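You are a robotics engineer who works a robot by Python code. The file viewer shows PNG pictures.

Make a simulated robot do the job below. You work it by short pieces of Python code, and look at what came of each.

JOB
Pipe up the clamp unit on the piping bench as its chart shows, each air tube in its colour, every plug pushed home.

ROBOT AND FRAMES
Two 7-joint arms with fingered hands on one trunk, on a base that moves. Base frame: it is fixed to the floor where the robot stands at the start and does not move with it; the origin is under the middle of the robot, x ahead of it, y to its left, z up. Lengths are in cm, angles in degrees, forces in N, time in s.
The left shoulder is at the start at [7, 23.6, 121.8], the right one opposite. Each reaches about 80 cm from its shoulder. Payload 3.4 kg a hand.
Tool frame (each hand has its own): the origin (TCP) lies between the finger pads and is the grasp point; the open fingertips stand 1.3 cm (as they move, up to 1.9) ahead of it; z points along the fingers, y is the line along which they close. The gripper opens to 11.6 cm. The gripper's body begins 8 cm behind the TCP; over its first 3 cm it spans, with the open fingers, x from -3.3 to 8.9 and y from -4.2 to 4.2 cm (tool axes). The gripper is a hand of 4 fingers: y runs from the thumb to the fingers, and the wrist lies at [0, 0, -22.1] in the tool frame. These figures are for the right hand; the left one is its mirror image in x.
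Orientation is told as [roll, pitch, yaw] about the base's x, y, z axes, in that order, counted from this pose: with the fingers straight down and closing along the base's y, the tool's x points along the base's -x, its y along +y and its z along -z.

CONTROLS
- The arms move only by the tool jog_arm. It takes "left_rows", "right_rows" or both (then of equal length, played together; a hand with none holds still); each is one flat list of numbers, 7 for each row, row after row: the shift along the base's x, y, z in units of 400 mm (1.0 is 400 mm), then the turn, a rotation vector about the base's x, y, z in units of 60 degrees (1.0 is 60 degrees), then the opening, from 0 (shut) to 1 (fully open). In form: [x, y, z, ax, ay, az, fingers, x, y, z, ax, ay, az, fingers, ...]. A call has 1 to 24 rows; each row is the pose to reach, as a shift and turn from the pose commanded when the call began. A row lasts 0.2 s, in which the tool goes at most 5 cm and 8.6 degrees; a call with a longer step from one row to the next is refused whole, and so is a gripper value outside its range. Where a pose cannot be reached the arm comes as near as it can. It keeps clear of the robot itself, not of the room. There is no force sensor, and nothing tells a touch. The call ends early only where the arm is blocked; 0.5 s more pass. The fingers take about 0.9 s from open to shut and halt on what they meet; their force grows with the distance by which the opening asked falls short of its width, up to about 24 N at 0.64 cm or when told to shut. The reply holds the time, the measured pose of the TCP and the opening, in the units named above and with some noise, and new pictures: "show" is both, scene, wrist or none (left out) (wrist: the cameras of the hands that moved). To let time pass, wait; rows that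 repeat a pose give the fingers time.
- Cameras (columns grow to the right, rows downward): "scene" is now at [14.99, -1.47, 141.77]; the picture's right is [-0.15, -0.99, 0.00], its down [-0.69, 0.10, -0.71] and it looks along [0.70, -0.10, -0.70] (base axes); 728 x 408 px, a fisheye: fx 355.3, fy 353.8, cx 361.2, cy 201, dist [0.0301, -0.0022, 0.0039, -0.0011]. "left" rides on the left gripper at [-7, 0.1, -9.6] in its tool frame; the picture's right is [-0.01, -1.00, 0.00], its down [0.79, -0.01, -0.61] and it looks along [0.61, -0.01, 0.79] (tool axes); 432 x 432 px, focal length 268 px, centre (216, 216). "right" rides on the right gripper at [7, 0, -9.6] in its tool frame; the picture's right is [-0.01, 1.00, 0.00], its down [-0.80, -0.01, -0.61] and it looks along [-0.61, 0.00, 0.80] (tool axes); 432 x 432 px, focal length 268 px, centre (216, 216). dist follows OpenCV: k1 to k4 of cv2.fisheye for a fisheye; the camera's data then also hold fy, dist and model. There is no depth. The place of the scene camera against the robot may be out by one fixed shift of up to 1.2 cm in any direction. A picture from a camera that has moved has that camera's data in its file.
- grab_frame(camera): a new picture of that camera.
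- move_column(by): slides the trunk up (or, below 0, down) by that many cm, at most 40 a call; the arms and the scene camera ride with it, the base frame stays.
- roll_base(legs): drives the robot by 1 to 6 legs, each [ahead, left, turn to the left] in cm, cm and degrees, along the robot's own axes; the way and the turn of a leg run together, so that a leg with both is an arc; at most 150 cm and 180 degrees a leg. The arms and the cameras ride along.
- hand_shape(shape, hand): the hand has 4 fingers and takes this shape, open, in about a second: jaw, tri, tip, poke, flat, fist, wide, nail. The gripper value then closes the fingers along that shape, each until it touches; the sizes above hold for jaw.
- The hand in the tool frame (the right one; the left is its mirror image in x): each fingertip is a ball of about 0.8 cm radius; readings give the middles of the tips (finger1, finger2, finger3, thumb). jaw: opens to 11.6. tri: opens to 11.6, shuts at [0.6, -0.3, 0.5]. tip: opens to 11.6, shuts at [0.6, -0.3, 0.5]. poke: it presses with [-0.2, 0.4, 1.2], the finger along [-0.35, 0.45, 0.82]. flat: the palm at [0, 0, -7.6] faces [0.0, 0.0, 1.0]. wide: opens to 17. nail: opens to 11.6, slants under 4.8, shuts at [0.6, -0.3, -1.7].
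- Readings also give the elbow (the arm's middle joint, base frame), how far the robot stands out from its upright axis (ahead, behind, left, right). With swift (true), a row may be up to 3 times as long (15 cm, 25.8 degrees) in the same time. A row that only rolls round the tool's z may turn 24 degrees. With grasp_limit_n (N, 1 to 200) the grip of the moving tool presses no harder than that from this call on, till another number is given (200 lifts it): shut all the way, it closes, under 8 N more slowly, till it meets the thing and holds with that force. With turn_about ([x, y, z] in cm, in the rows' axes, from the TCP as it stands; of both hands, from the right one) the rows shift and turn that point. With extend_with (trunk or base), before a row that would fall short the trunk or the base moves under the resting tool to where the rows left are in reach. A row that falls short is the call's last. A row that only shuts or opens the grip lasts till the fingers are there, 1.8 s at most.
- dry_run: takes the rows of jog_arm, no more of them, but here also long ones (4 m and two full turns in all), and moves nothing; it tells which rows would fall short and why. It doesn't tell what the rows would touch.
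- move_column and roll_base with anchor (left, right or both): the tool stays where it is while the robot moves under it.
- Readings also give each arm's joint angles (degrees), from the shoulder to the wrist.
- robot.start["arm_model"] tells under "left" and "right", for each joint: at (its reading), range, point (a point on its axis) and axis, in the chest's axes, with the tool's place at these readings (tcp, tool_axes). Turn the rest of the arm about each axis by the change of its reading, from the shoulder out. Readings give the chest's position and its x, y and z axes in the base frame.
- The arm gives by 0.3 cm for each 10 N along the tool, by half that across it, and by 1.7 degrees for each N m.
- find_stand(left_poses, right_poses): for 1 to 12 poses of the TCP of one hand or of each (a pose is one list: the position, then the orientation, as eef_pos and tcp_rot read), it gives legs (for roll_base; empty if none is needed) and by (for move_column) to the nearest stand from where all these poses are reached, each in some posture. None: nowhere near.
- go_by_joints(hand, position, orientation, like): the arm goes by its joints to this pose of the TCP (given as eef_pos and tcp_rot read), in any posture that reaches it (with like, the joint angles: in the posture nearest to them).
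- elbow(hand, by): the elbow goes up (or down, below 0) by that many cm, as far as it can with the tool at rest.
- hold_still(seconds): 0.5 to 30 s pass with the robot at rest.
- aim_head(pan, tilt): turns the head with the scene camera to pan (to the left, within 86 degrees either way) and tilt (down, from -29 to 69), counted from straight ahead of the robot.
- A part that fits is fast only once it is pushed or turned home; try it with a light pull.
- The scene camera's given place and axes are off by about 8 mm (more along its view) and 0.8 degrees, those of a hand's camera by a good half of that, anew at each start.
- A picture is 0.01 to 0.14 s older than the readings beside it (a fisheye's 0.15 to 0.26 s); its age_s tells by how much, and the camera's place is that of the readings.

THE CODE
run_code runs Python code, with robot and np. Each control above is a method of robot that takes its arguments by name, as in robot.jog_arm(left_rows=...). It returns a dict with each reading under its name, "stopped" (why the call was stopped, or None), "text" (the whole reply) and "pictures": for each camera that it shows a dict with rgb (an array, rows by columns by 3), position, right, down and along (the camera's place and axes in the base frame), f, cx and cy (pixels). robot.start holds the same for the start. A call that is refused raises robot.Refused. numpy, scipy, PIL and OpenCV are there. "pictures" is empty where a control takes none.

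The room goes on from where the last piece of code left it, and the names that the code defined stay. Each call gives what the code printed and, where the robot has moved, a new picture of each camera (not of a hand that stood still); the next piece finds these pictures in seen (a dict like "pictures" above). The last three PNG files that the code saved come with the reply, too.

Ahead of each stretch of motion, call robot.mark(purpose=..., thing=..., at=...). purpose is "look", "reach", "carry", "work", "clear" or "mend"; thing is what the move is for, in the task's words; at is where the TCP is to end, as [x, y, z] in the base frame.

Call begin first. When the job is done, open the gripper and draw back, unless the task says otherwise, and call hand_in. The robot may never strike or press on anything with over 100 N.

Request:
begin()

```text
The code runs in /workdir/runs/start0.
time_s: 0.0
left_eef_pos: [50.45, 17.78, 123.22]
left_tcp_rot: [0.0, 0.1, 0.2]
left_opening: 11.59
left_shape: jaw
left_fingertips: [[-1.96, 6.59, 0.58], [1.91, 6.54, 0.56], [1.88, -6.57, 0.45], [-1.89, -6.62, 0.54]]
left_joint angles: [120.6, 32.3, -92.8, 74.1, -68.2, 109.8, -44.9]
left_elbow: [28.16, 35.78, 134.67]
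right_eef_pos: [33.41, -23.86, 122.19]
right_tcp_rot: [0.0, 0.0, 0.1]
right_opening: 11.59
right_shape: jaw
right_fingertips: [[1.92, 6.61, 0.53], [-1.95, 6.6, 0.43], [-1.93, -6.58, 0.49], [1.88, -6.6, 0.57]]
right_joint angles: [5.4, 139.8, 24.3, 118.4, -33.2, 86.9, 125.7]
right_elbow: [7.62, -40.42, 143.61]
trunk travel left (down, up): [-72.5, 21.5]
robot x, y, heading: [-0.14, 0.21, -0.1]
stands out: [60.0, 26.3, 42.4, 48.0]
chest position: [0.34, 0.05, 121.85]
chest axes: [[1.0, 0.0, -0.0023], [0.0, 1.0, 0.0003], [0.0023, -0.0003, 1.0]]
head pan, tilt: [-8.4, 44.4]
at 0 s; pictures: scene, right, left
```

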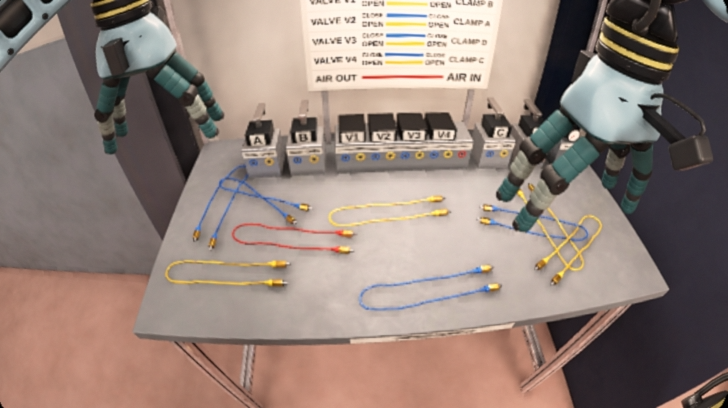

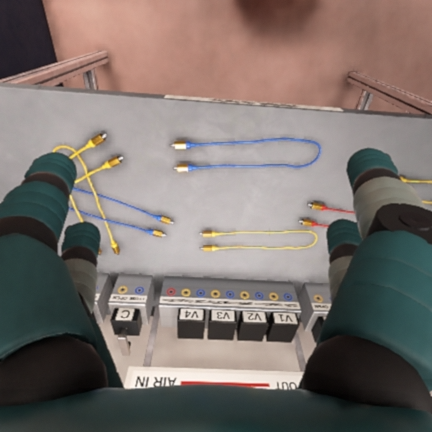

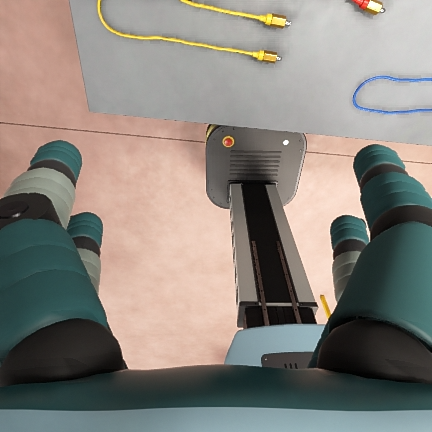

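```python
import json, os
from PIL import Image
s=robot.start
for k,v in s.items():
    if k=='pictures':
        for c,p in v.items():
            print(c,{a:(b if a!='rgb' else b.shape) for a,b in p.items()})
    else: print(k, v)
print([m for m in dir(robot) if not m.startswith('_')])
print(os.getcwd(), os.listdir('.'))
im=Image.fromarray(s['pictures']['scene']['rgb']); im.resize((728*2,408*2),Image.LANCZOS).save('s0.png')
im=Image.fromarray(s['pictures']['right']['rgb']); im.rotate(180).resize((432*3,432*3),Image.LANCZOS).save('r0.png')
```

```text
stopped None
text time_s: 0.0
left_eef_pos: [50.45, 17.78, 123.22]
left_tcp_rot: [0.0, 0.1, 0.2]
left_opening: 11.59
left_shape: jaw
left_fingertips: [[-1.96, 6.59, 0.58], [1.91, 6.54, 0.56], [1.88, -6.57, 0.45], [-1.89, -6.62, 0.54]]
left_joint angles: [120.6, 32.3, -92.8, 74.1, -68.2, 109.8, -44.9]
left_elbow: [28.16, 35.78, 134.67]
right_eef_pos: [33.41, -23.86, 122.19]
right_tcp_rot: [0.0, 0.0, 0.1]
right_opening: 11.59
right_shape: jaw
right_fingertips: [[1.92, 6.61, 0.53], [-1.95, 6.6, 0.43], [-1.93, -6.58, 0.49], [1.88, -6.6, 0.57]]
right_joint angles: [5.4, 139.8, 24.3, 118.4, -33.2, 86.9, 125.7]
right_elbow: [7.62, -40.42, 143.61]
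trunk travel left (down, up): [-72.5, 21.5]
robot x, y, heading: [-0.14, 0.21, -0.1]
stands out: [60.0, 26.3, 42.4, 48.0]
chest position: [0.34, 0.05, 121.85]
chest axes: [[1.0, 0.0, -0.0023], [0.0, 1.0, 0.0003], [0.0023, -0.0003, 1.0]]
head pan, tilt: [-8.4, 44.4]
time_s 0.0
left_eef_pos [50.45, 17.78, 123.22]
left_tcp_rot [0.0, 0.1, 0.2]
left_opening 11.59
left_shape jaw
left_fingertips [[-1.96, 6.59, 0.58], [1.91, 6.54, 0.56], [1.88, -6.57, 0.45], [-1.89, -6.62, 0.54]]
left_joint angles [120.6, 32.3, -92.8, 74.1, -68.2, 109.8, -44.9]
left_elbow [28.16, 35.78, 134.67]
right_eef_pos [33.41, -23.86, 122.19]
right_tcp_rot [0.0, 0.0, 0.1]
right_opening 11.59
right_shape jaw
right_fingertips [[1.92, 6.61, 0.53], [-1.95, 6.6, 0.43], [-1.93, -6.58, 0.49], [1.88, -6.6, 0.57]]
right_joint angles [5.4, 139.8, 24.3, 118.4, -33.2, 86.9, 125.7]
right_elbow [7.62, -40.42, 143.61]
trunk travel left (down, up) [-72.5, 21.5]
robot x, y, heading [-0.14, 0.21, -0.1]
stands out [60.0, 26.3, 42.4, 48.0]
chest position [0.34, 0.05, 121.85]
chest axes [[1.0, 0.0, -0.0023], [0.0, 1.0, 0.0003], [0.0023, -0.0003, 1.0]]
head pan, tilt [-8.4, 44.4]
scene {'position': array([ 14.99,  -1.47, 141.77]), 'right': array([-1.468e-01, -9.892e-01,  1.000e-04]), 'down': array([-0.6939,  0.1029, -0.7127]), 'along': array([ 0.705 , -0.1047, -0.7015]), 'f': 355.3, 'cx': 361.2, 'cy': 201.0, 'fy': 353.8, 'dist': array([ 0.0301, -0.0022,  0.0039, -0.0011]), 'model': 'fisheye', 'age_s': 0.235, 'rgb': (408, 728, 3)}
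right {'position': array([ 26.56, -23.77, 131.81]), 'right': array([ 8.4e-03,  1.0e+00, -8.0e-04]), 'down': array([ 0.7964, -0.0062,  0.6048]), 'along': array([ 0.6048, -0.0057, -0.7964]), 'f': 267.8, 'cx': 216.0, 'cy': 216.0, 'age_s': 0.02, 'rgb': (432, 432, 3)}
left {'position': array([ 57.45,  17.76, 132.88]), 'right': array([ 9.700e-03, -9.999e-01,  4.000e-04]), 'down': array([-0.7941, -0.0074,  0.6078]), 'along': array([-0.6078, -0.0062, -0.7942]), 'f': 267.8, 'cx': 216.0, 'cy': 216.0, 'age_s': 0.034, 'rgb': (432, 432, 3)}
arm_model {'left': {'at': [120.57, 32.31, -92.76, 74.09, -68.2, 109.75, -44.93], 'range': [[-66.0, 170.0], [-23.0, 147.0], [-147.0, 147.0], [2.0, 144.0], [-164.0, 164.0], [-115.0, 115.0], [-172.0, 172.0]], 'point': [[6.73, 16.95, 0.02], [6.73, 23.64, 0.02], [12.69, 28.03, 3.56], [27.99, 35.84, 12.48], [36.06, 31.52, 16.79], [49.78, 17.79, 23.83], [49.8, 17.79, 18.33]], 'axis': [[0.0, -1.0, 0.0003], [-0.5105, 0.0002, 0.8599], [-0.7267, -0.5347, -0.4313], [0.4878, 0.0405, -0.872], [-0.6644, 0.6651, -0.3408], [0.7069, 0.7073, 0.0024], [-0.0038, 0.0005, 1.0]], 'slides': [False, False, False, False, False, False, False], 'tcp': [49.86, 17.78, 1.69], 'tool_axes': [[-1.0, -0.0015, -0.0038], [-0.0015, 1.0, -0.0005], [0.0038, -0.0005, -1.0]]}, 'right': {'at': [5.41, 139.8, 24.29, 118.4, -33.24, 86.85, 125.7], 'range': [[-66.0, 170.0], [-23.0, 147.0], [-147.0, 147.0], [2.0, 144.0], [-164.0, 164.0], [-115.0, 115.0], [-172.0, 172.0]], 'point': [[6.73, -16.89, 0.03], [6.73, -23.58, 0.03], [6.12, -28.87, 6.27], [7.24, -40.32, 21.84], [16.12, -35.86, 23.73], [32.85, -23.82, 22.66], [32.87, -23.82, 17.16]], 'axis': [[0.0, -1.0, 0.0003], [-0.9953, 0.0, -0.0966], [-0.0738, -0.6452, 0.7604], [-0.4662, 0.6964, 0.5456], [0.8106, 0.5833, -0.0519], [-0.5842, 0.8116, -0.0021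], [0.0037, 0.0, -1.0]], 'slides': [False, False, False, False, False, False, False], 'tcp': [32.93, -23.82, 0.52], 'tool_axes': [[-1.0, -0.0007, -0.0037], [-0.0007, 1.0, 0.0], [0.0037, 0.0, -1.0]]}}
['Refused', 'start']
/workdir/runs/start0 ['now.json', '.link', '.new', '.mark', '.shown', 'printed.txt', 'pics']
at 0 s; pictures: s0.png, r0.png
```

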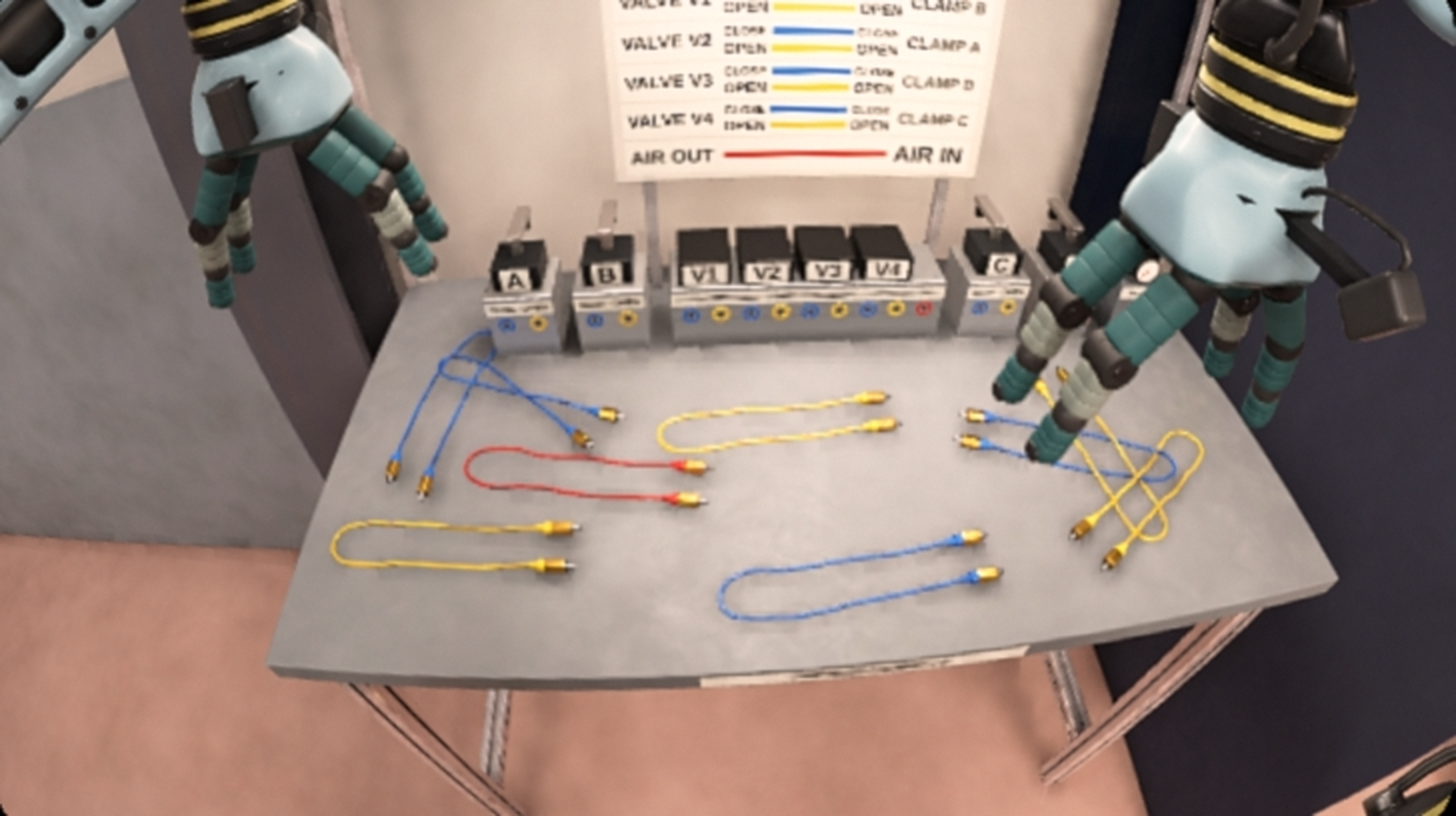

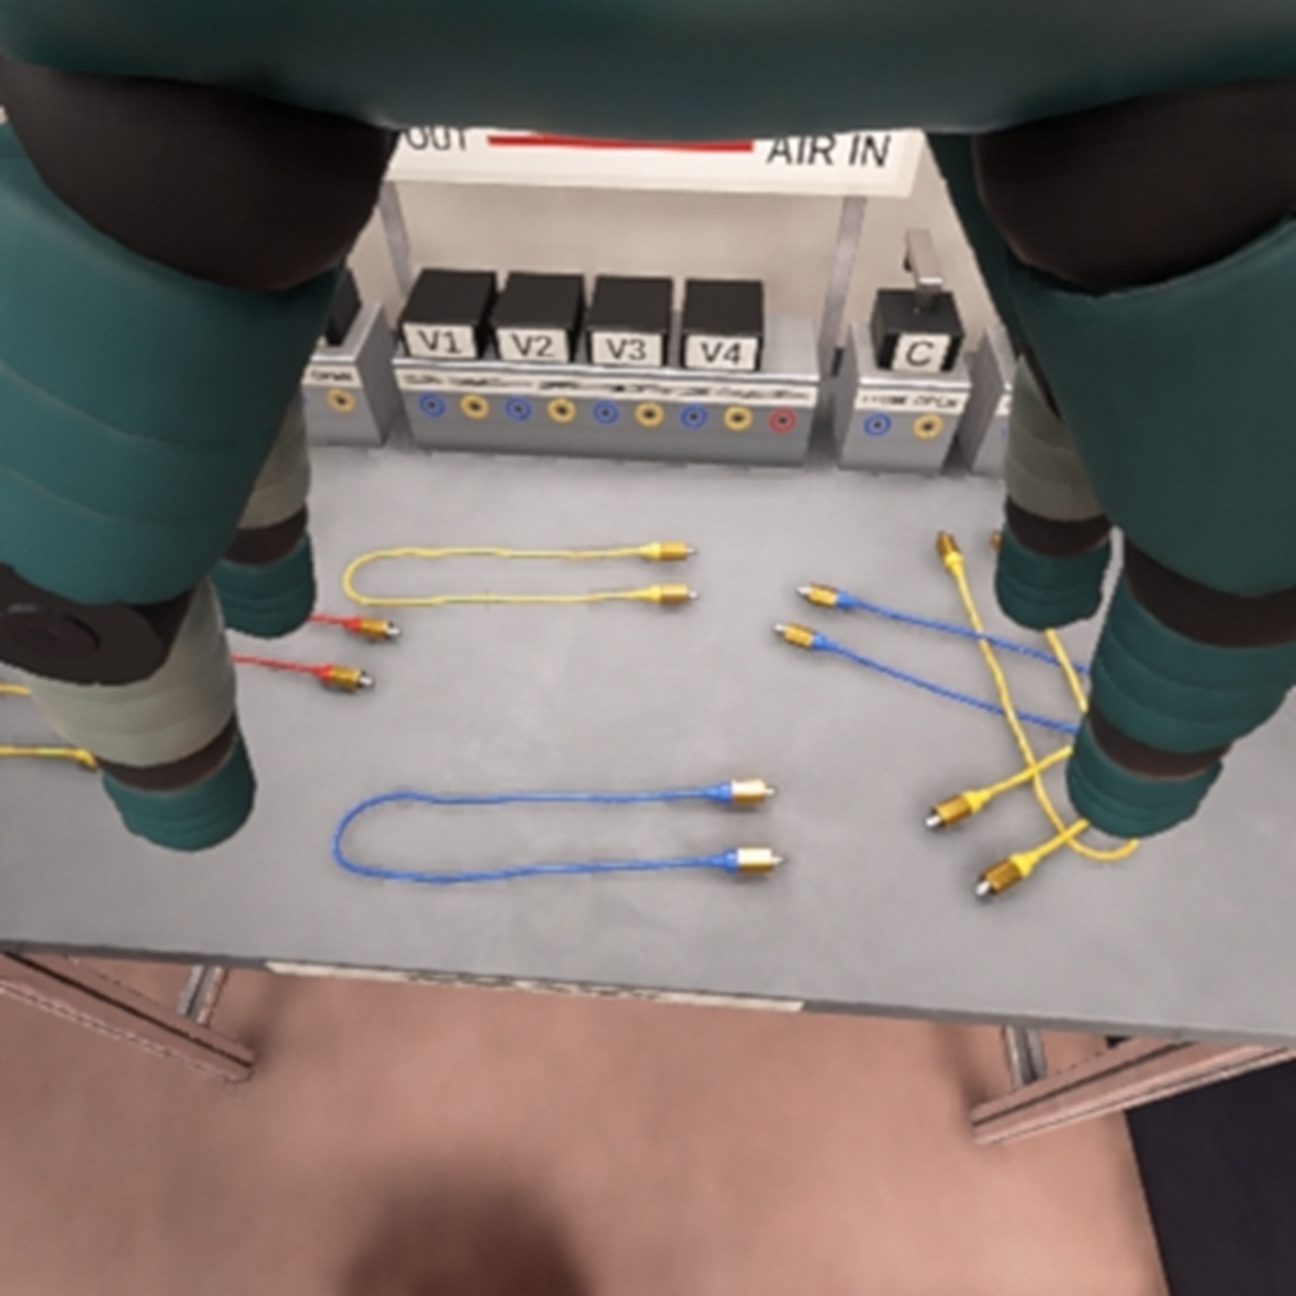

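```python
robot.mark(purpose="look", thing="chart", at=[33.4,-23.9,122.2])
r=robot.aim_head(pan=-8, tilt=22)
p=r['pictures']['scene']
P_chart=p
print({a:(b if a!='rgb' else b.shape) for a,b in p.items()})
def crop(p,box,scale,name,rot=0):
    im=Image.fromarray(p['rgb'] if isinstance(p,dict) else p).crop(box)
    im=im.resize((int(im.width*scale),int(im.height*scale)),Image.BICUBIC)
    if rot: im=im.rotate(rot)
    im.save(name); return im
crop(p,(250,40,560,340),4,'c.png')
```

```text
{'position': array([ 16.58,  -1.62, 145.96]), 'right': array([-1.395e-01, -9.902e-01,  1.000e-04]), 'down': array([-0.3727,  0.0524, -0.9265]), 'along': array([ 0.9174, -0.1292, -0.3763]), 'f': 355.3, 'cx': 361.2, 'cy': 201.0, 'fy': 353.8, 'dist': array([ 0.0301, -0.0022,  0.0039, -0.0011]), 'model': 'fisheye', 'age_s': 0.227, 'rgb': (408, 728, 3)}
at 1 s; pictures: scene, c.png
```

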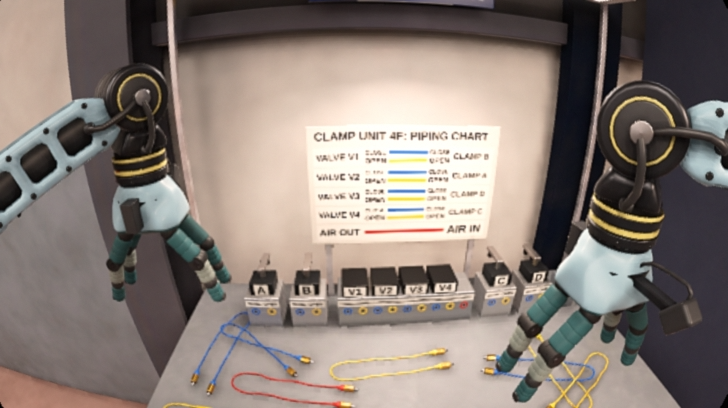

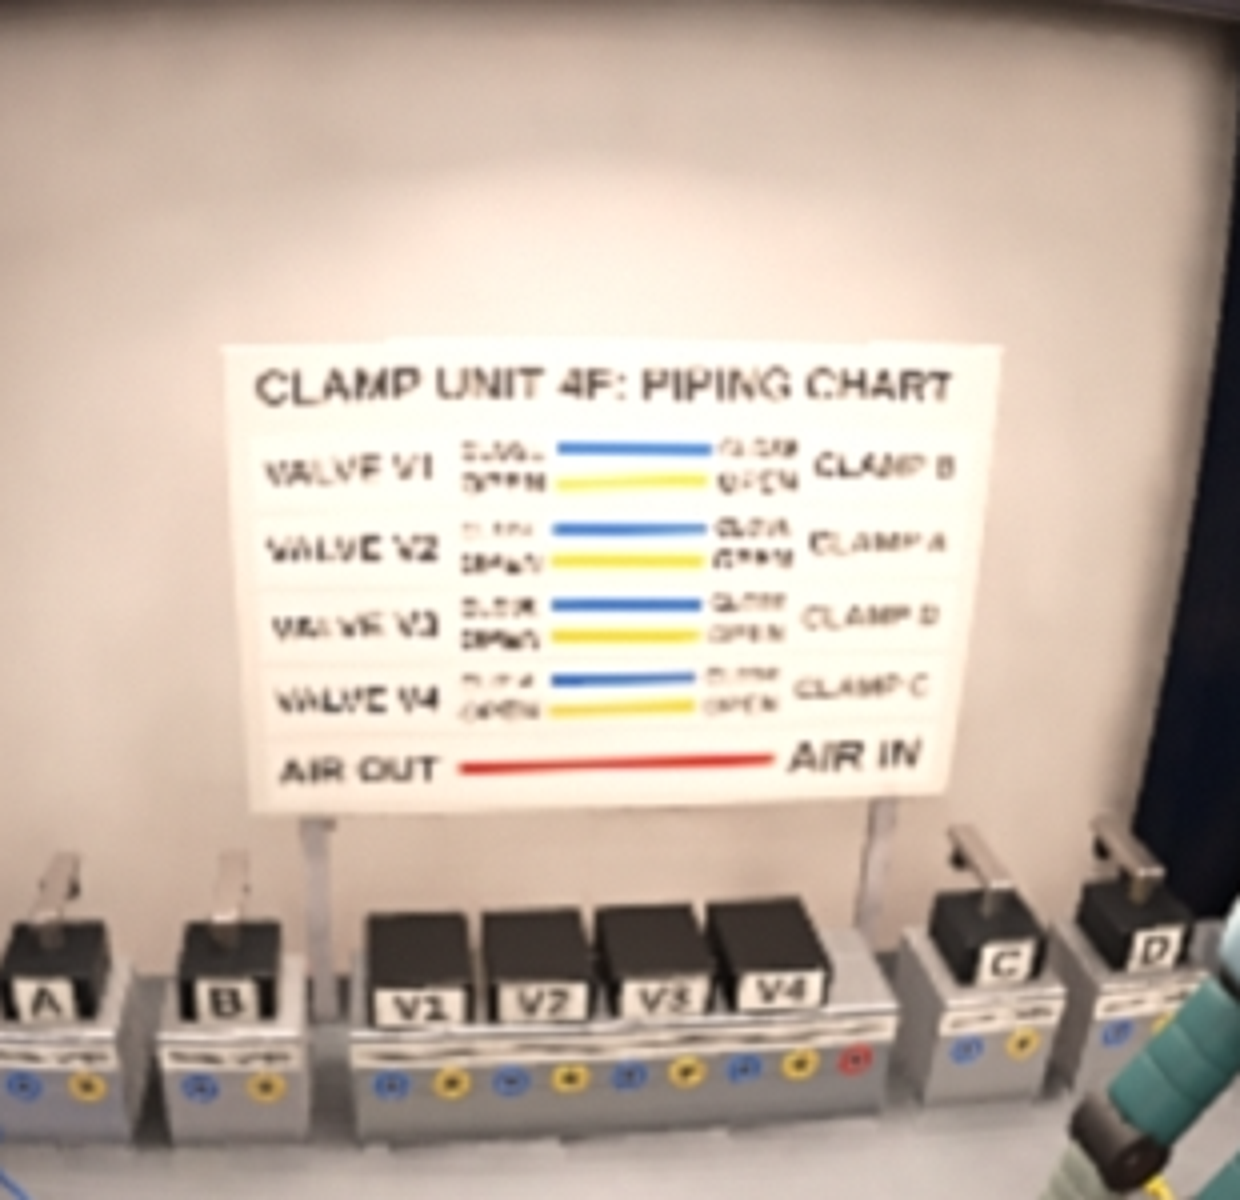

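```python
import cv2
from scipy.spatial.transform import Rotation as Rot
from scipy.optimize import least_squares
def camR(p): return np.array([p['right'],p['down'],p['along']]).T  # cam->base
def ray(p,u,v):
    if p.get('model')=='fisheye':
        x=(u-p['cx'])/p['f']; y=(v-p['cy'])/p['fy']; rd=np.hypot(x,y); k=p['dist']; th=rd
        for _ in range(20):
            fth=th*(1+k[0]*th**2+k[1]*th**4+k[2]*th**6+k[3]*th**8)-rd
            df=1+3*k[0]*th**2+5*k[1]*th**4+7*k[2]*th**6+9*k[3]*th**8
            th-=fth/df
        d=np.array([np.sin(th)*x/max(rd,1e-9),np.sin(th)*y/max(rd,1e-9),np.cos(th)])
    else:
        d=np.array([(u-p['cx'])/p['f'],(v-p['cy'])/p['f'],1.0]); d/=np.linalg.norm(d)
    d=camR(p)@d
    return np.array(p['position'],float), d/np.linalg.norm(d)
def proj(p,X):
    X=np.asarray(X,float); c=(X-p['position'])@camR(p)
    if p.get('model')=='fisheye':
        r=np.hypot(c[...,0],c[...,1]); th=np.arctan2(r,c[...,2]); k=p['dist']
        rd=th*(1+k[0]*th**2+k[1]*th**4+k[2]*th**6+k[3]*th**8)
        return np.stack([p['cx']+p['f']*rd*c[...,0]/np.maximum(r,1e-9),p['cy']+p['fy']*rd*c[...,1]/np.maximum(r,1e-9)],-1)
    return np.stack([p['cx']+p['f']*c[...,0]/c[...,2],p['cy']+p['f']*c[...,1]/c[...,2]],-1)
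def tri(obs):
    A=np.zeros((3,3)); b=np.zeros(3)
    for p,u,v in obs:
        o,d=ray(p,u,v); M=np.eye(3)-np.outer(d,d); A+=M; b+=M@o
    X=np.linalg.solve(A,b)
    return X,[np.round(proj(p,X)-[u,v],1) for p,u,v in obs]
def onz(p,u,v,z):
    o,d=ray(p,u,v); return o+d*(z-o[2])/d[2]
np.set_printoptions(precision=2,suppress=True,linewidth=160)
S0=robot.start['pictures']['scene']; R0=robot.start['pictures']['right']; L0=robot.start['pictures']['left']
def r0(x,y): return (R0,431-(x/3-1/3),431-(y/3-1/3))
def s0(x,y): return (S0,x/2-0.25,y/2-0.25)
pts={'V1c':(s0(691,316),r0(431,405)),'AIR':(s0(924,308),r0(782,420)),'Cc':(s0(979,308),r0(877,425)),'Co':(s0(1009,306),r0(928,427)),'Bo':(s0(628,318),r0(341,400)),
'y1':(s0(872,398),r0(676,551)),'y2':(s0(882,425),r0(676,594)),'b1':(s0(972,538),r0(750,792)),'b2':(s0(989,574),r0(756,860)),'r1':(s0(692,467),r0(375,629)),'r2':(s0(688,500),r0(348,678)),
'y3':(s0(1082,528),r0(950,811)),'y4':(s0(1114,557),r0(1000,878)),'b3':(s0(973,414),r0(820,596)),'b4':(s0(968,441),r0(797,635))}
for k,o in pts.items(): print(k,*tri(o))
print(tri([s0(558,528),(L0,277,20)]),tri([s0(553,566),(L0,267,56)]), tri([s0(270,664),(L0,90,111)]))
```

```text
V1c [79.47 -7.37 92.72] [array([-0. , -2.2]), array([ 0. , -2.2])]
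AIR [ 76.54 -34.46  93.38] [array([ 0.1, -2.1]), array([ 0.3, -2.2])]
Cc [ 76.03 -41.58  93.23] [array([ 0.1, -2.1]), array([ 0.4, -2.3])]
Co [ 74.91 -44.99  94.01] [array([ 0.1, -1.8]), array([ 0.4, -2. ])]
Bo [80.15 -0.2  92.76] [array([-0. , -2.1]), array([-0. , -2.1])]
y1 [ 69.08 -26.47  86.94] [array([-0.3, -2.3]), array([-0. , -2.3])]
y2 [ 64.94 -26.36  86.76] [array([-0.4, -2.2]), array([-0.1, -2.2])]
b1 [ 48.62 -30.46  87.15] [array([-1.1, -2.4]), array([-0.7, -2.8])]
b2 [ 44.19 -30.41  87.45] [array([-1.2, -2.3]), array([-0.9, -2.8])]
r1 [61.39 -5.15 87.46] [array([-0.4, -1.9]), array([-0.2, -1.8])]
r2 [57.11 -4.25 87.66] [array([-0.4, -1.9]), array([-0.2, -1.8])]
y3 [ 47.03 -42.21  87.66] [array([-1.3, -2.2]), array([-1.2, -2.8])]
y4 [ 43.1  -44.27  87.32] [array([-1.4, -1.9]), array([-1.5, -2.7])]
b3 [ 63.6  -36.55  88.14] [array([-0.4, -1.8]), array([-0.1, -1.9])]
b4 [ 60.22 -34.56  87.82] [array([-0.5, -2.2]), array([-0.3, -2.4])]
(array([56.58,  8.84, 85.31]), [array([-0.7,  0.4]), array([ 1.1, -0.6])]) (array([52.17,  9.52, 85.18]), [array([-1.6,  0.9]), array([ 2.2, -1. ])]) (array([43.63, 38.85, 84.42]), [array([-3.9,  0.1]), array([ 4.4, -1.7])])
at 1 s; pictures: none, as the robot has not moved
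```

```python
from PIL import ImageDraw
def ortho(p,z,xr=(30,95),yr=(-80,45),s=10,grid=True):
    xs=np.arange(xr[1],xr[0],-1/s); ys=np.arange(yr[1],yr[0],-1/s)
    XX,YY=np.meshgrid(xs,ys,indexing='ij')
    P=np.stack([XX,YY,np.full_like(XX,z)],-1); uv=proj(p,P).astype(np.float32)
    im=cv2.remap(np.ascontiguousarray(p['rgb']),uv[...,0],uv[...,1],cv2.INTER_CUBIC)
    im=Image.fromarray(im); d=ImageDraw.Draw(im)
    if grid:
        st=10 if s<=15 else 5 if s<40 else 1
        for x in range(int(np.ceil(xr[0]/st))*st,int(xr[1])+1,st):
            d.line([(0,(xr[1]-x)*s),(8,(xr[1]-x)*s)],fill=(0,255,0)); d.text((10,(xr[1]-x)*s-5),str(x),fill=(0,255,0))
            for y in range(int(np.ceil(yr[0]/st))*st,int(yr[1])+1,st):
                d.ellipse([(yr[1]-y)*s-1,(xr[1]-x)*s-1,(yr[1]-y)*s+1,(xr[1]-x)*s+1],fill=(0,160,0))
        for y in range(int(np.ceil(yr[0]/st))*st,int(yr[1])+1,st):
            d.line([((yr[1]-y)*s,0),((yr[1]-y)*s,8)],fill=(0,255,0)); d.text(((yr[1]-y)*s-6,10),str(y),fill=(0,255,0))
    return im
ortho(S0,86.3,xr=(25,100),yr=(-85,45),s=11).save('o.png')
crop(L0,(230,0,400,80),8,'l.png')
print(open('now.json').read()[:600]); print(os.listdir('pics'))
```

```text
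{"scene": "pics/003_scene", "right": "pics/003_right", "left": "pics/003_left"}
['001_scene.png', '001_right.png', '000_scene.png', '000_left.json', '003_right.png', '001_right.json', '000_left.png', '003_left.json', '002_scene.png', '000_scene.json', '003_scene.json', '003_scene.png', '000_right.png', '001_left.png', '001_left.json', '002_scene.json', '003_right.json', '003_left.png', '001_scene.json', '000_right.json']
at 1 s; pictures: o.png, l.png
```

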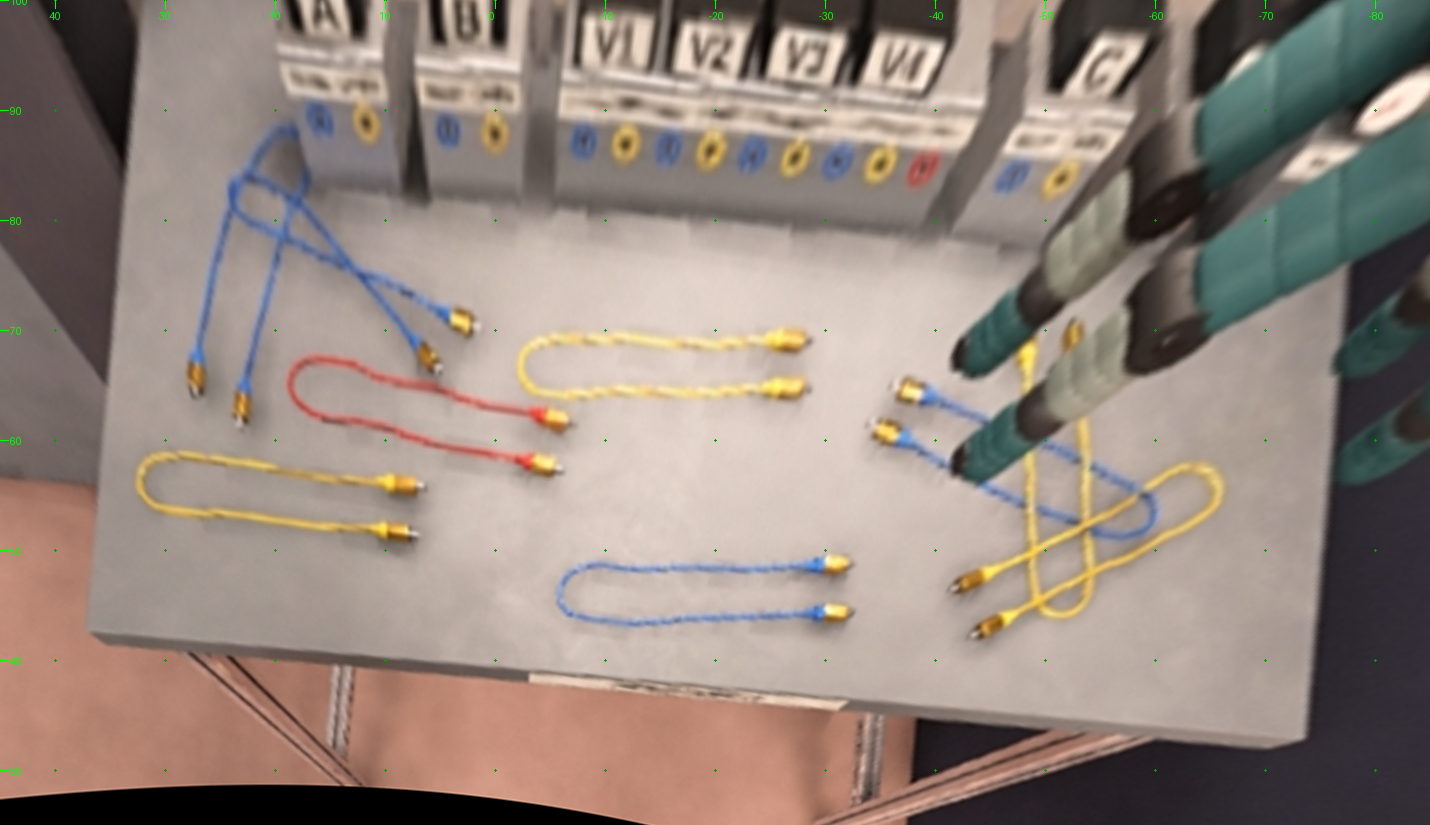

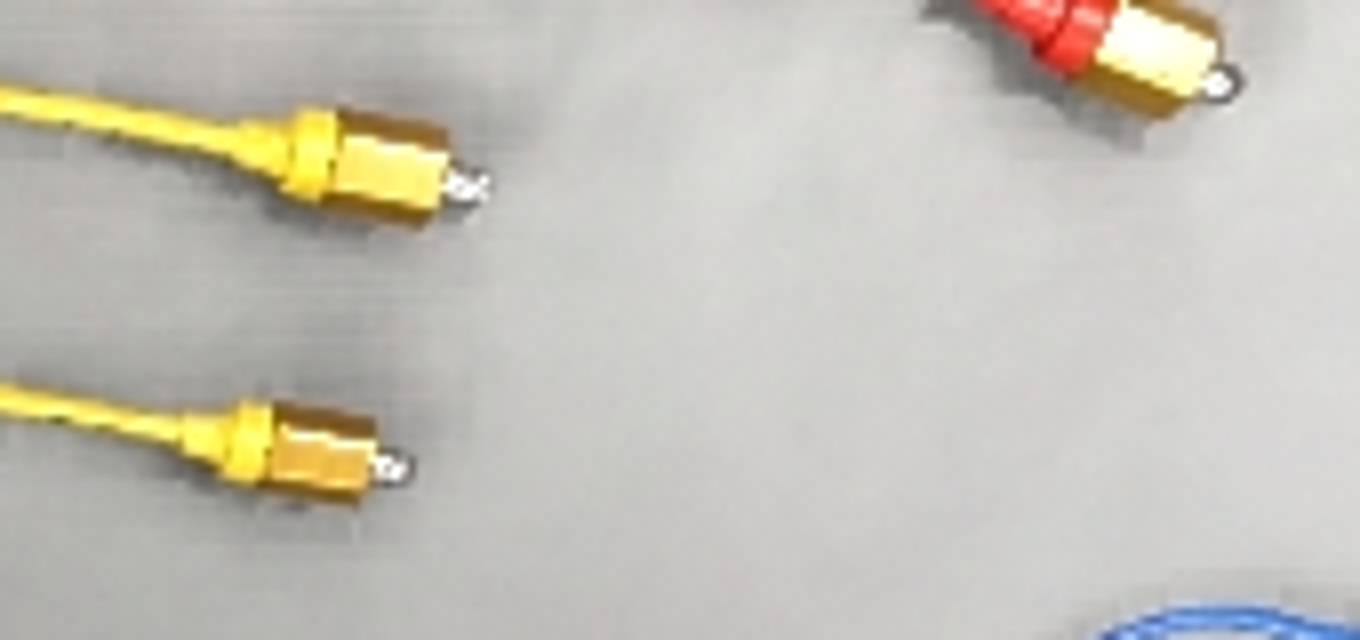

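```python
AM=robot.start['arm_model']
def fk(side,q):
    m=AM[side]; R=np.eye(3); t=np.zeros(3); pts=[]
    for i in range(7):
        a=np.array(m['axis'][i]); a=a/np.linalg.norm(a); p=np.array(m['point'][i])
        pts.append(R@p+t)
        Ri=Rot.from_rotvec(a*np.radians(q[i]-m['at'][i])).as_matrix()
        t=R@(p-Ri@p)+t; R=R@Ri
    T=np.array(m['tool_axes']).T
    u,_,vt=np.linalg.svd(T); T=u@vt
    return R@np.array(m['tcp'])+t, R@T, np.array(pts)
R00=np.diag([-1.,1,-1])
def rpy2R(rpy): return Rot.from_euler('xyz',rpy,degrees=True).as_matrix()@R00
def R2rpy(R): return Rot.from_matrix(R@R00.T).as_euler('xyz',degrees=True)
def Rz(a): return Rot.from_euler('z',a,degrees=True).as_matrix()
def Ry(a): return Rot.from_euler('y',a,degrees=True).as_matrix()
def Rx(a): return Rot.from_euler('x',a,degrees=True).as_matrix()
def handR(side,head,tilt):
    # head: heading of the plug's nose; tilt: fingers lean toward the nose; camera on the tube's side
    B=R00 if side=='right' else Rz(180)@R00
    return Rz(head)@Ry(-tilt)@B
def ik(side,P,R,stand,q0,w=0.02):
    bx,by,bh,cz=stand
    Rc=Rz(bh); Pc=Rc.T@(np.array(P)-[bx+0.45,by,cz]); Rt=Rc.T@R
    rg=np.array(AM[side]['range'])
    q0=np.clip(q0,rg[:,0]+1,rg[:,1]-1)
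    def f(q):
        p,Rr,_=fk(side,q)
        return np.r_[p-Pc, 30*Rot.from_matrix(Rr@Rt.T).as_rotvec(), w*0.1*(q-q0)]
    s=least_squares(f,q0,bounds=(rg[:,0],rg[:,1]))
    p,Rr,pts=fk(side,s.x)
    return s.x, np.linalg.norm(s.fun[:6]), Rc@pts[3]+[bx+0.45,by,cz]
print(fk('right',AM['right']['at'])[:2])
stand=(14,-22,-5,121.85)
qR=np.array(AM['right']['at']); qL=np.array(AM['left']['at'])
for side,q,lst in [('right',qR,[((77,-21,93),-5),((76,-35,93),-5),((74,-62,93),-5),((64,-37,87),70),((47,-43,87),115),((69,-52,87),0),((47,-30,87),-90),((60,-5,87),-100)]),
                   ('left',qL,[((80,14,93),-5),((78,-18,93),-5),((76,-35,93),-5),((65,-26,87),-90),((56,8,87),-92),((67,6,87),-140),((64,27,87),180),((47,-30,87),-90)])]:
    for P,h in lst:
        q0=q.copy()
        best=[]
        for j7 in (-150,-50,50,150):
            q0[6]=j7
            best.append(ik(side,P,handR(side,h,20),stand,q0))
        b=min(best,key=lambda b:b[1])
        print(side,P,h,np.round(b[0]),round(b[1],2),b[2])
```

```text
(array([ 32.93, -23.82,   0.52]), array([[-1., -0.,  0.],
       [-0.,  1.,  0.],
       [-0., -0., -1.]]))
right (77, -21, 93) -5 [-66. 147.  56. 106. -98.  43. 165.] 19.0 [ 40.66 -60.9  130.34]
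right (76, -35, 93) -5 [-66. 147.  50.  98. -93.  43. 156.] 9.94 [ 40.65 -61.06 130.07]
right (74, -62, 93) -5 [-66. 146.  26.  71. -54.  36. 106.] 0.0 [ 40.2  -62.09 129.26]
right (64, -37, 87) 70 [-66. 147.  36. 101. -59.  28.  56.] 3.97 [ 40.56 -61.49 129.51]
right (47, -43, 87) 115 [-60. 137.  25. 119. -59.  35.   9.] 0.0 [ 36.64 -65.58 130.12]
right (69, -52, 87) 0 [-66. 147.  28.  92. -85.  28. 139.] 1.01 [ 40.45 -61.76 129.25]
right (47, -30, 87) -90 [-66. 147.  51. 132.  87. -66.  88.] 11.91 [ 40.66 -61.02 130.12]
right (60, -5, 87) -100 [-66. 147.  61. 123.  95. -55.  89.] 32.75 [ 40.65 -60.79 130.56]
left (80, 14, 93) -5 [  90.   54. -106.   65.  -88.   56.  102.] 0.0 [ 43.27  19.75 121.01]
left (78, -18, 93) -5 [  91.   18. -108.   67.  -99.   62.  144.] 0.0 [ 50.5    4.37 121.54]
left (76, -35, 93) -5 [  82.  -23. -100.   19. -100.   67.  136.] 0.07 [ 45.76 -14.35 118.21]
left (65, -26, 87) -90 [  80.   22. -102.   79.  -86.   56.   59.] 0.0 [ 49.71   6.34 116.87]
left (56, 8, 87) -92 [  91.   83. -117.  108.  -77.   57.   19.] 0.0 [ 31.23  27.24 120.71]
left (67, 6, 87) -140 [  83.   47. -106.   62.  -67.   80.  -36.] 0.0 [ 45.02  17.38 118.52]
left (64, 27, 87) 180 [  81.   50. -111.   36.  -74.   89. -101.] 0.0 [ 44.06  18.41 117.72]
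left (47, -30, 87) -90 [  85.   21. -112.  114. -110.   51.  104.] 0.0 [ 50.04   5.96 118.5 ]
at 1 s; pictures: none, as the robot has not moved
```

```python
rng=np.random.default_rng(0)
def iks(side,P,R,stand,n=25):
    rg=np.array(AM[side]['range']); out=[]
    for _ in range(n):
        q0=rng.uniform(rg[:,0],rg[:,1]); q,e,el=ik(side,P,R,stand,q0,w=0.005)
        if e<0.1: out.append((np.min(np.minimum(q-rg[:,0],rg[:,1]-q)),q,el))
    out.sort(key=lambda o:-o[0]); return out
for P,h in [((77,-21,93),-5),((74,-62,93),-5),((47,-43,87),115)]:
    for m,q,el in iks('right',P,handR('right',h,20),stand)[:6]: print(P,round(m),np.round(q),el)
for P,h in [((80,14,93),-5),((65,-26,87),-90)]:
    for m,q,el in iks('left',P,handR('left',h,20),stand)[:6]: print(P,round(m),np.round(q),el)
```

```text
(77, -21, 93) 6 [ 74. -17. -70.  31.  46. -75. -43.] [ 44.64 -37.92 115.75]
(77, -21, 93) 6 [ 73. -17. -66.  31.  43. -76. -44.] [ 44.52 -37.78 115.46]
(77, -21, 93) 5 [ 70. -18. -58.  31.  34. -77. -46.] [ 44.23 -37.41 114.85]
(77, -21, 93) 0 [ 65. -23. -37.  31.  13. -80. -51.] [ 43.35 -36.06 113.64]
(77, -21, 93) 0 [  96.  -23. -144.   31.  -51.   55.  138.] [ 44.7  -36.05 122.13]
(77, -21, 93) 0 [  96.  -23. -144.   31.  -51.   55.  138.] [ 44.7  -36.05 122.13]
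(74, -62, 93) 51 [ 78.  50. -87.  71.  77. -64. -67.] [ 36.79 -66.8  118.12]
(74, -62, 93) 50 [  76.   50.  -83.   71. -105.   65.  113.] [ 36.7  -66.76 117.55]
(74, -62, 93) 36 [ 54.  42. -45.  71.  54. -79. -74.] [ 36.29 -64.55 110.95]
(74, -62, 93) 29 [  97.   47. -118.   71.  -86.   52.  114.] [ 37.87 -66.12 123.23]
(74, -62, 93) 20 [ 102.   45. -127.   71.  100.  -48.  -66.] [ 38.32 -65.54 124.73]
(74, -62, 93) 16 [  44.   28.  -17.   71. -148.   89.   95.] [ 36.99 -59.85 106.18]
(47, -43, 87) 25 [ 51.  65. -74. 119. -94.  74.  20.] [ 28.58 -70.54 113.63]
(47, -43, 87) 25 [ 70.  65. -94. 119. -89.  67.  20.] [ 30.   -70.82 116.84]
(47, -43, 87) 25 [  21.   54.  -39.  119. -106.   90.   17.] [ 25.65 -67.86 106.43]
(47, -43, 87) 23 [  95.   61. -124.  119.  -81.   55.   19.] [ 32.3  -70.2  121.77]
(47, -43, 87) 11 [  94.   62. -122.  119.   98.  -56. -161.] [ 32.11 -70.3  121.37]
(47, -43, 87) 0 [ 114.   51. -147.  119.  -68.   42.   14.] [ 35.18 -67.68 127.44]
(80, 14, 93) 53 [ 78.  55. -87.  65.  82. -62. -78.] [ 42.78  19.97 118.38]
(80, 14, 93) 53 [ 83.  55. -94.  65.  86. -60. -78.] [ 42.96  19.95 119.43]
(80, 14, 93) 53 [ 78.  55. -86.  65.  82. -62. -78.] [ 42.76  19.96 118.27]
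(80, 14, 93) 52 [ 83.  55. -95.  65. -94.  60. 102.] [ 42.97  19.94 119.48]
(80, 14, 93) 50 [ 84.  55. -97.  65. -92.  59. 102.] [ 43.02  19.92 119.77]
(80, 14, 93) 46 [  66.   53.  -66.   65. -108.   69.  100.] [ 42.41  19.57 115.44]
(65, -26, 87) 42 [  83.   22. -105.   79.   97.  -54. -121.] [ 49.91   6.13 117.74]
(65, -26, 87) 38 [  55.   20.  -66.   79. -113.   77.   56.] [ 46.3    5.65 107.67]
(65, -26, 87) 35 [  52.   18.  -61.   79.   63.  -80. -126.] [ 45.62   5.07 106.46]
(65, -26, 87) 30 [  46.   14.  -52.   79.   56.  -85. -129.] [ 44.33   3.74 104.48]
(65, -26, 87) 21 [  37.    5.  -35.   79.   40.  -94. -137.] [ 41.5   -0.1  101.35]
(65, -26, 87) 3 [ 106.    5. -144.   79.  -33.   32.   39.] [ 50.09  -0.54 127.48]
at 1 s; pictures: none, as the robot has not moved
```

```python
robot.mark(purpose="reach", thing="air tube plug", at=[50.5,17.8,123.2])
r=robot.hand_shape(shape='tip',hand='left')
print(r['text'])
p=robot.grab_frame(camera='scene')
print(p.keys())
p=p['pictures']['scene']
crop(p,(60,130,280,330),5,'c.png')
```

```text
time_s: 2.2
left_eef_pos: [50.42, 17.78, 123.24]
left_tcp_rot: [0.0, 0.2, 0.2]
left_opening: 11.59
left_shape: tip
left_fingertips: [[-1.96, 6.59, 0.58], [1.91, 6.54, 0.56], [1.88, -6.57, 0.45], [-1.89, -6.62, 0.54]]
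left_joint angles: [120.6, 32.3, -92.7, 74.1, -68.2, 109.8, -44.9]
left_elbow: [28.16, 35.78, 134.67]
right_eef_pos: [33.38, -23.88, 122.19]
right_tcp_rot: [0.0, 0.1, 0.1]
right_opening: 11.59
right_shape: jaw
right_fingertips: [[1.92, 6.61, 0.53], [-1.95, 6.6, 0.43], [-1.93, -6.58, 0.49], [1.88, -6.6, 0.57]]
right_joint angles: [5.4, 139.8, 24.3, 118.4, -33.2, 86.9, 125.7]
right_elbow: [7.39, -40.39, 143.79]
trunk travel left (down, up): [-72.5, 21.5]
robot x, y, heading: [-0.14, 0.21, -0.1]
stands out: [60.0, 26.3, 42.4, 48.0]
chest position: [0.34, 0.05, 121.85]
chest axes: [[1.0, 0.0, -0.0022], [0.0, 1.0, 0.0002], [0.0022, -0.0002, 1.0]]
head pan, tilt: [-8.0, 22.0]
dict_keys(['stopped', 'text', 'taken', 'pictures'])
at 2 s; pictures: scene, c.png
```

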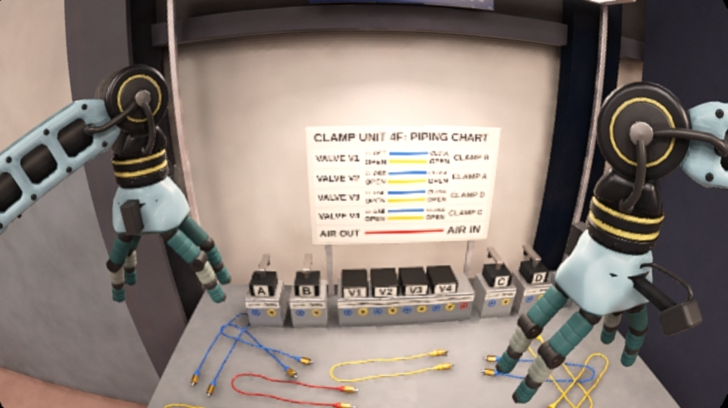

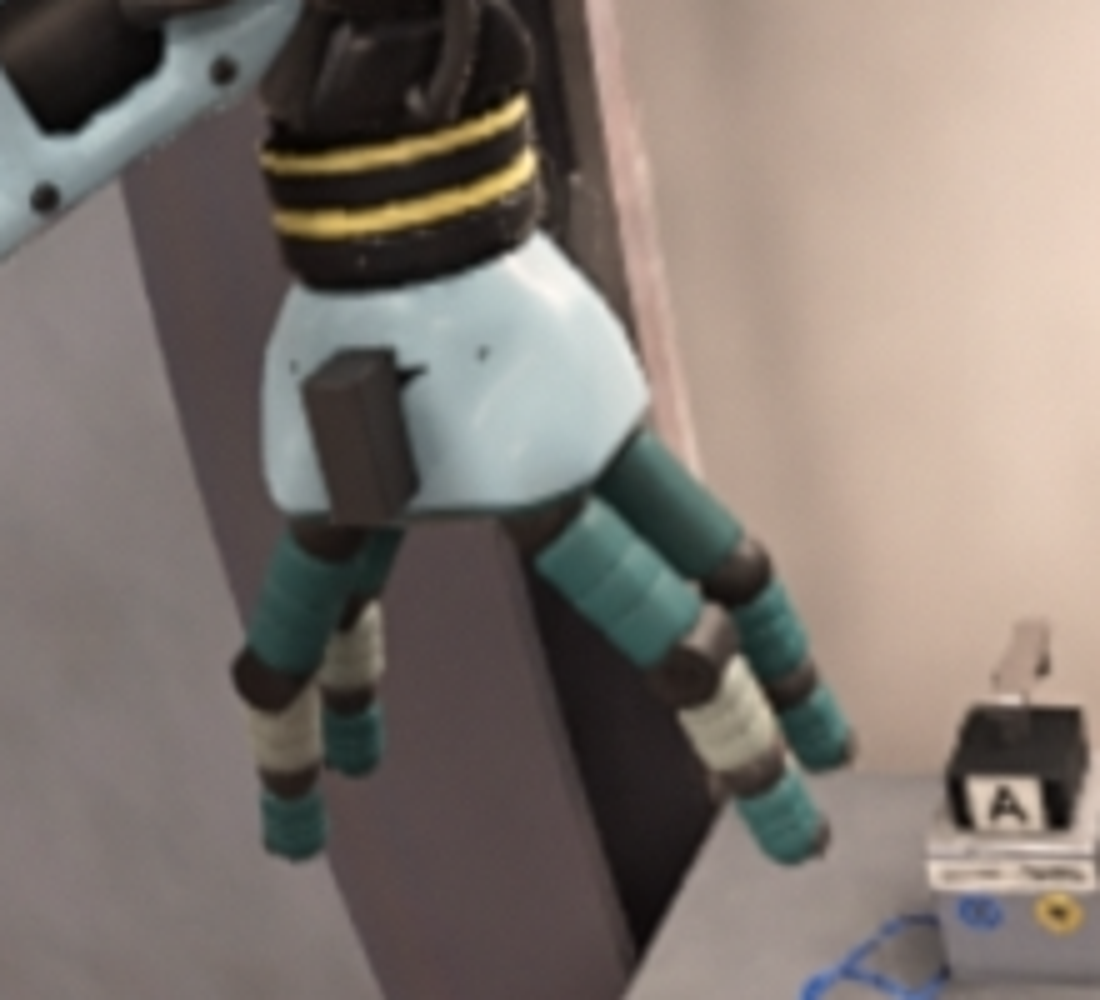

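```python
LOG=[]   # all pictures kept for calibration
def keep(r,tag=''):
    for c,p in r['pictures'].items():
        p=dict(p); p['cam']=c; p['tag']=tag
        LOG.append(p)
    return r
for c,p in robot.start['pictures'].items():
    q=dict(p); q['cam']=c; q['tag']='start'; LOG.append(q)
q=dict(P_chart); q['cam']='scene'; q['tag']='chart'; LOG.append(q)
robot.mark(purpose="reach", thing="piping bench", at=[67.5,-8.7,123.2])
r=robot.aim_head(pan=0,tilt=50)
r=robot.roll_base(legs=[[15,-22.5,-5]])
print(r['text'])
for c in ('scene','left','right'): keep(robot.grab_frame(camera=c),'stand')
Image.fromarray(LOG[-3]['rgb']).resize((1456,816),Image.BICUBIC).save('s.png')
```

```text
time_s: 6.3
left_eef_pos: [65.68, -9.35, 123.3]
left_tcp_rot: [0.0, 0.0, -5.0]
left_opening: 11.59
left_shape: tip
left_fingertips: [[-1.96, 6.59, 0.58], [1.91, 6.54, 0.56], [1.88, -6.57, 0.45], [-1.89, -6.62, 0.54]]
left_joint angles: [120.5, 32.2, -92.8, 73.9, -68.2, 109.8, -45.0]
left_elbow: [45.14, 10.62, 134.25]
right_eef_pos: [45.07, -49.37, 122.21]
right_tcp_rot: [0.1, 0.1, -4.9]
right_opening: 11.59
right_shape: jaw
right_fingertips: [[1.92, 6.61, 0.53], [-1.95, 6.6, 0.43], [-1.93, -6.58, 0.49], [1.88, -6.6, 0.57]]
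right_joint angles: [5.4, 139.8, 24.3, 118.4, -33.2, 86.9, 125.7]
right_elbow: [17.86, -63.46, 143.5]
trunk travel left (down, up): [-72.5, 21.5]
robot x, y, heading: [13.78, -22.62, -4.9]
stands out: [60.0, 26.3, 42.4, 48.0]
chest position: [14.16, -22.69, 121.8]
chest axes: [[0.9962, -0.0871, -0.0024], [0.0871, 0.9962, 0.0003], [0.0023, -0.0005, 1.0]]
head pan, tilt: [0.0, 49.9]
at 6 s; pictures: scene, right, left, s.png
```

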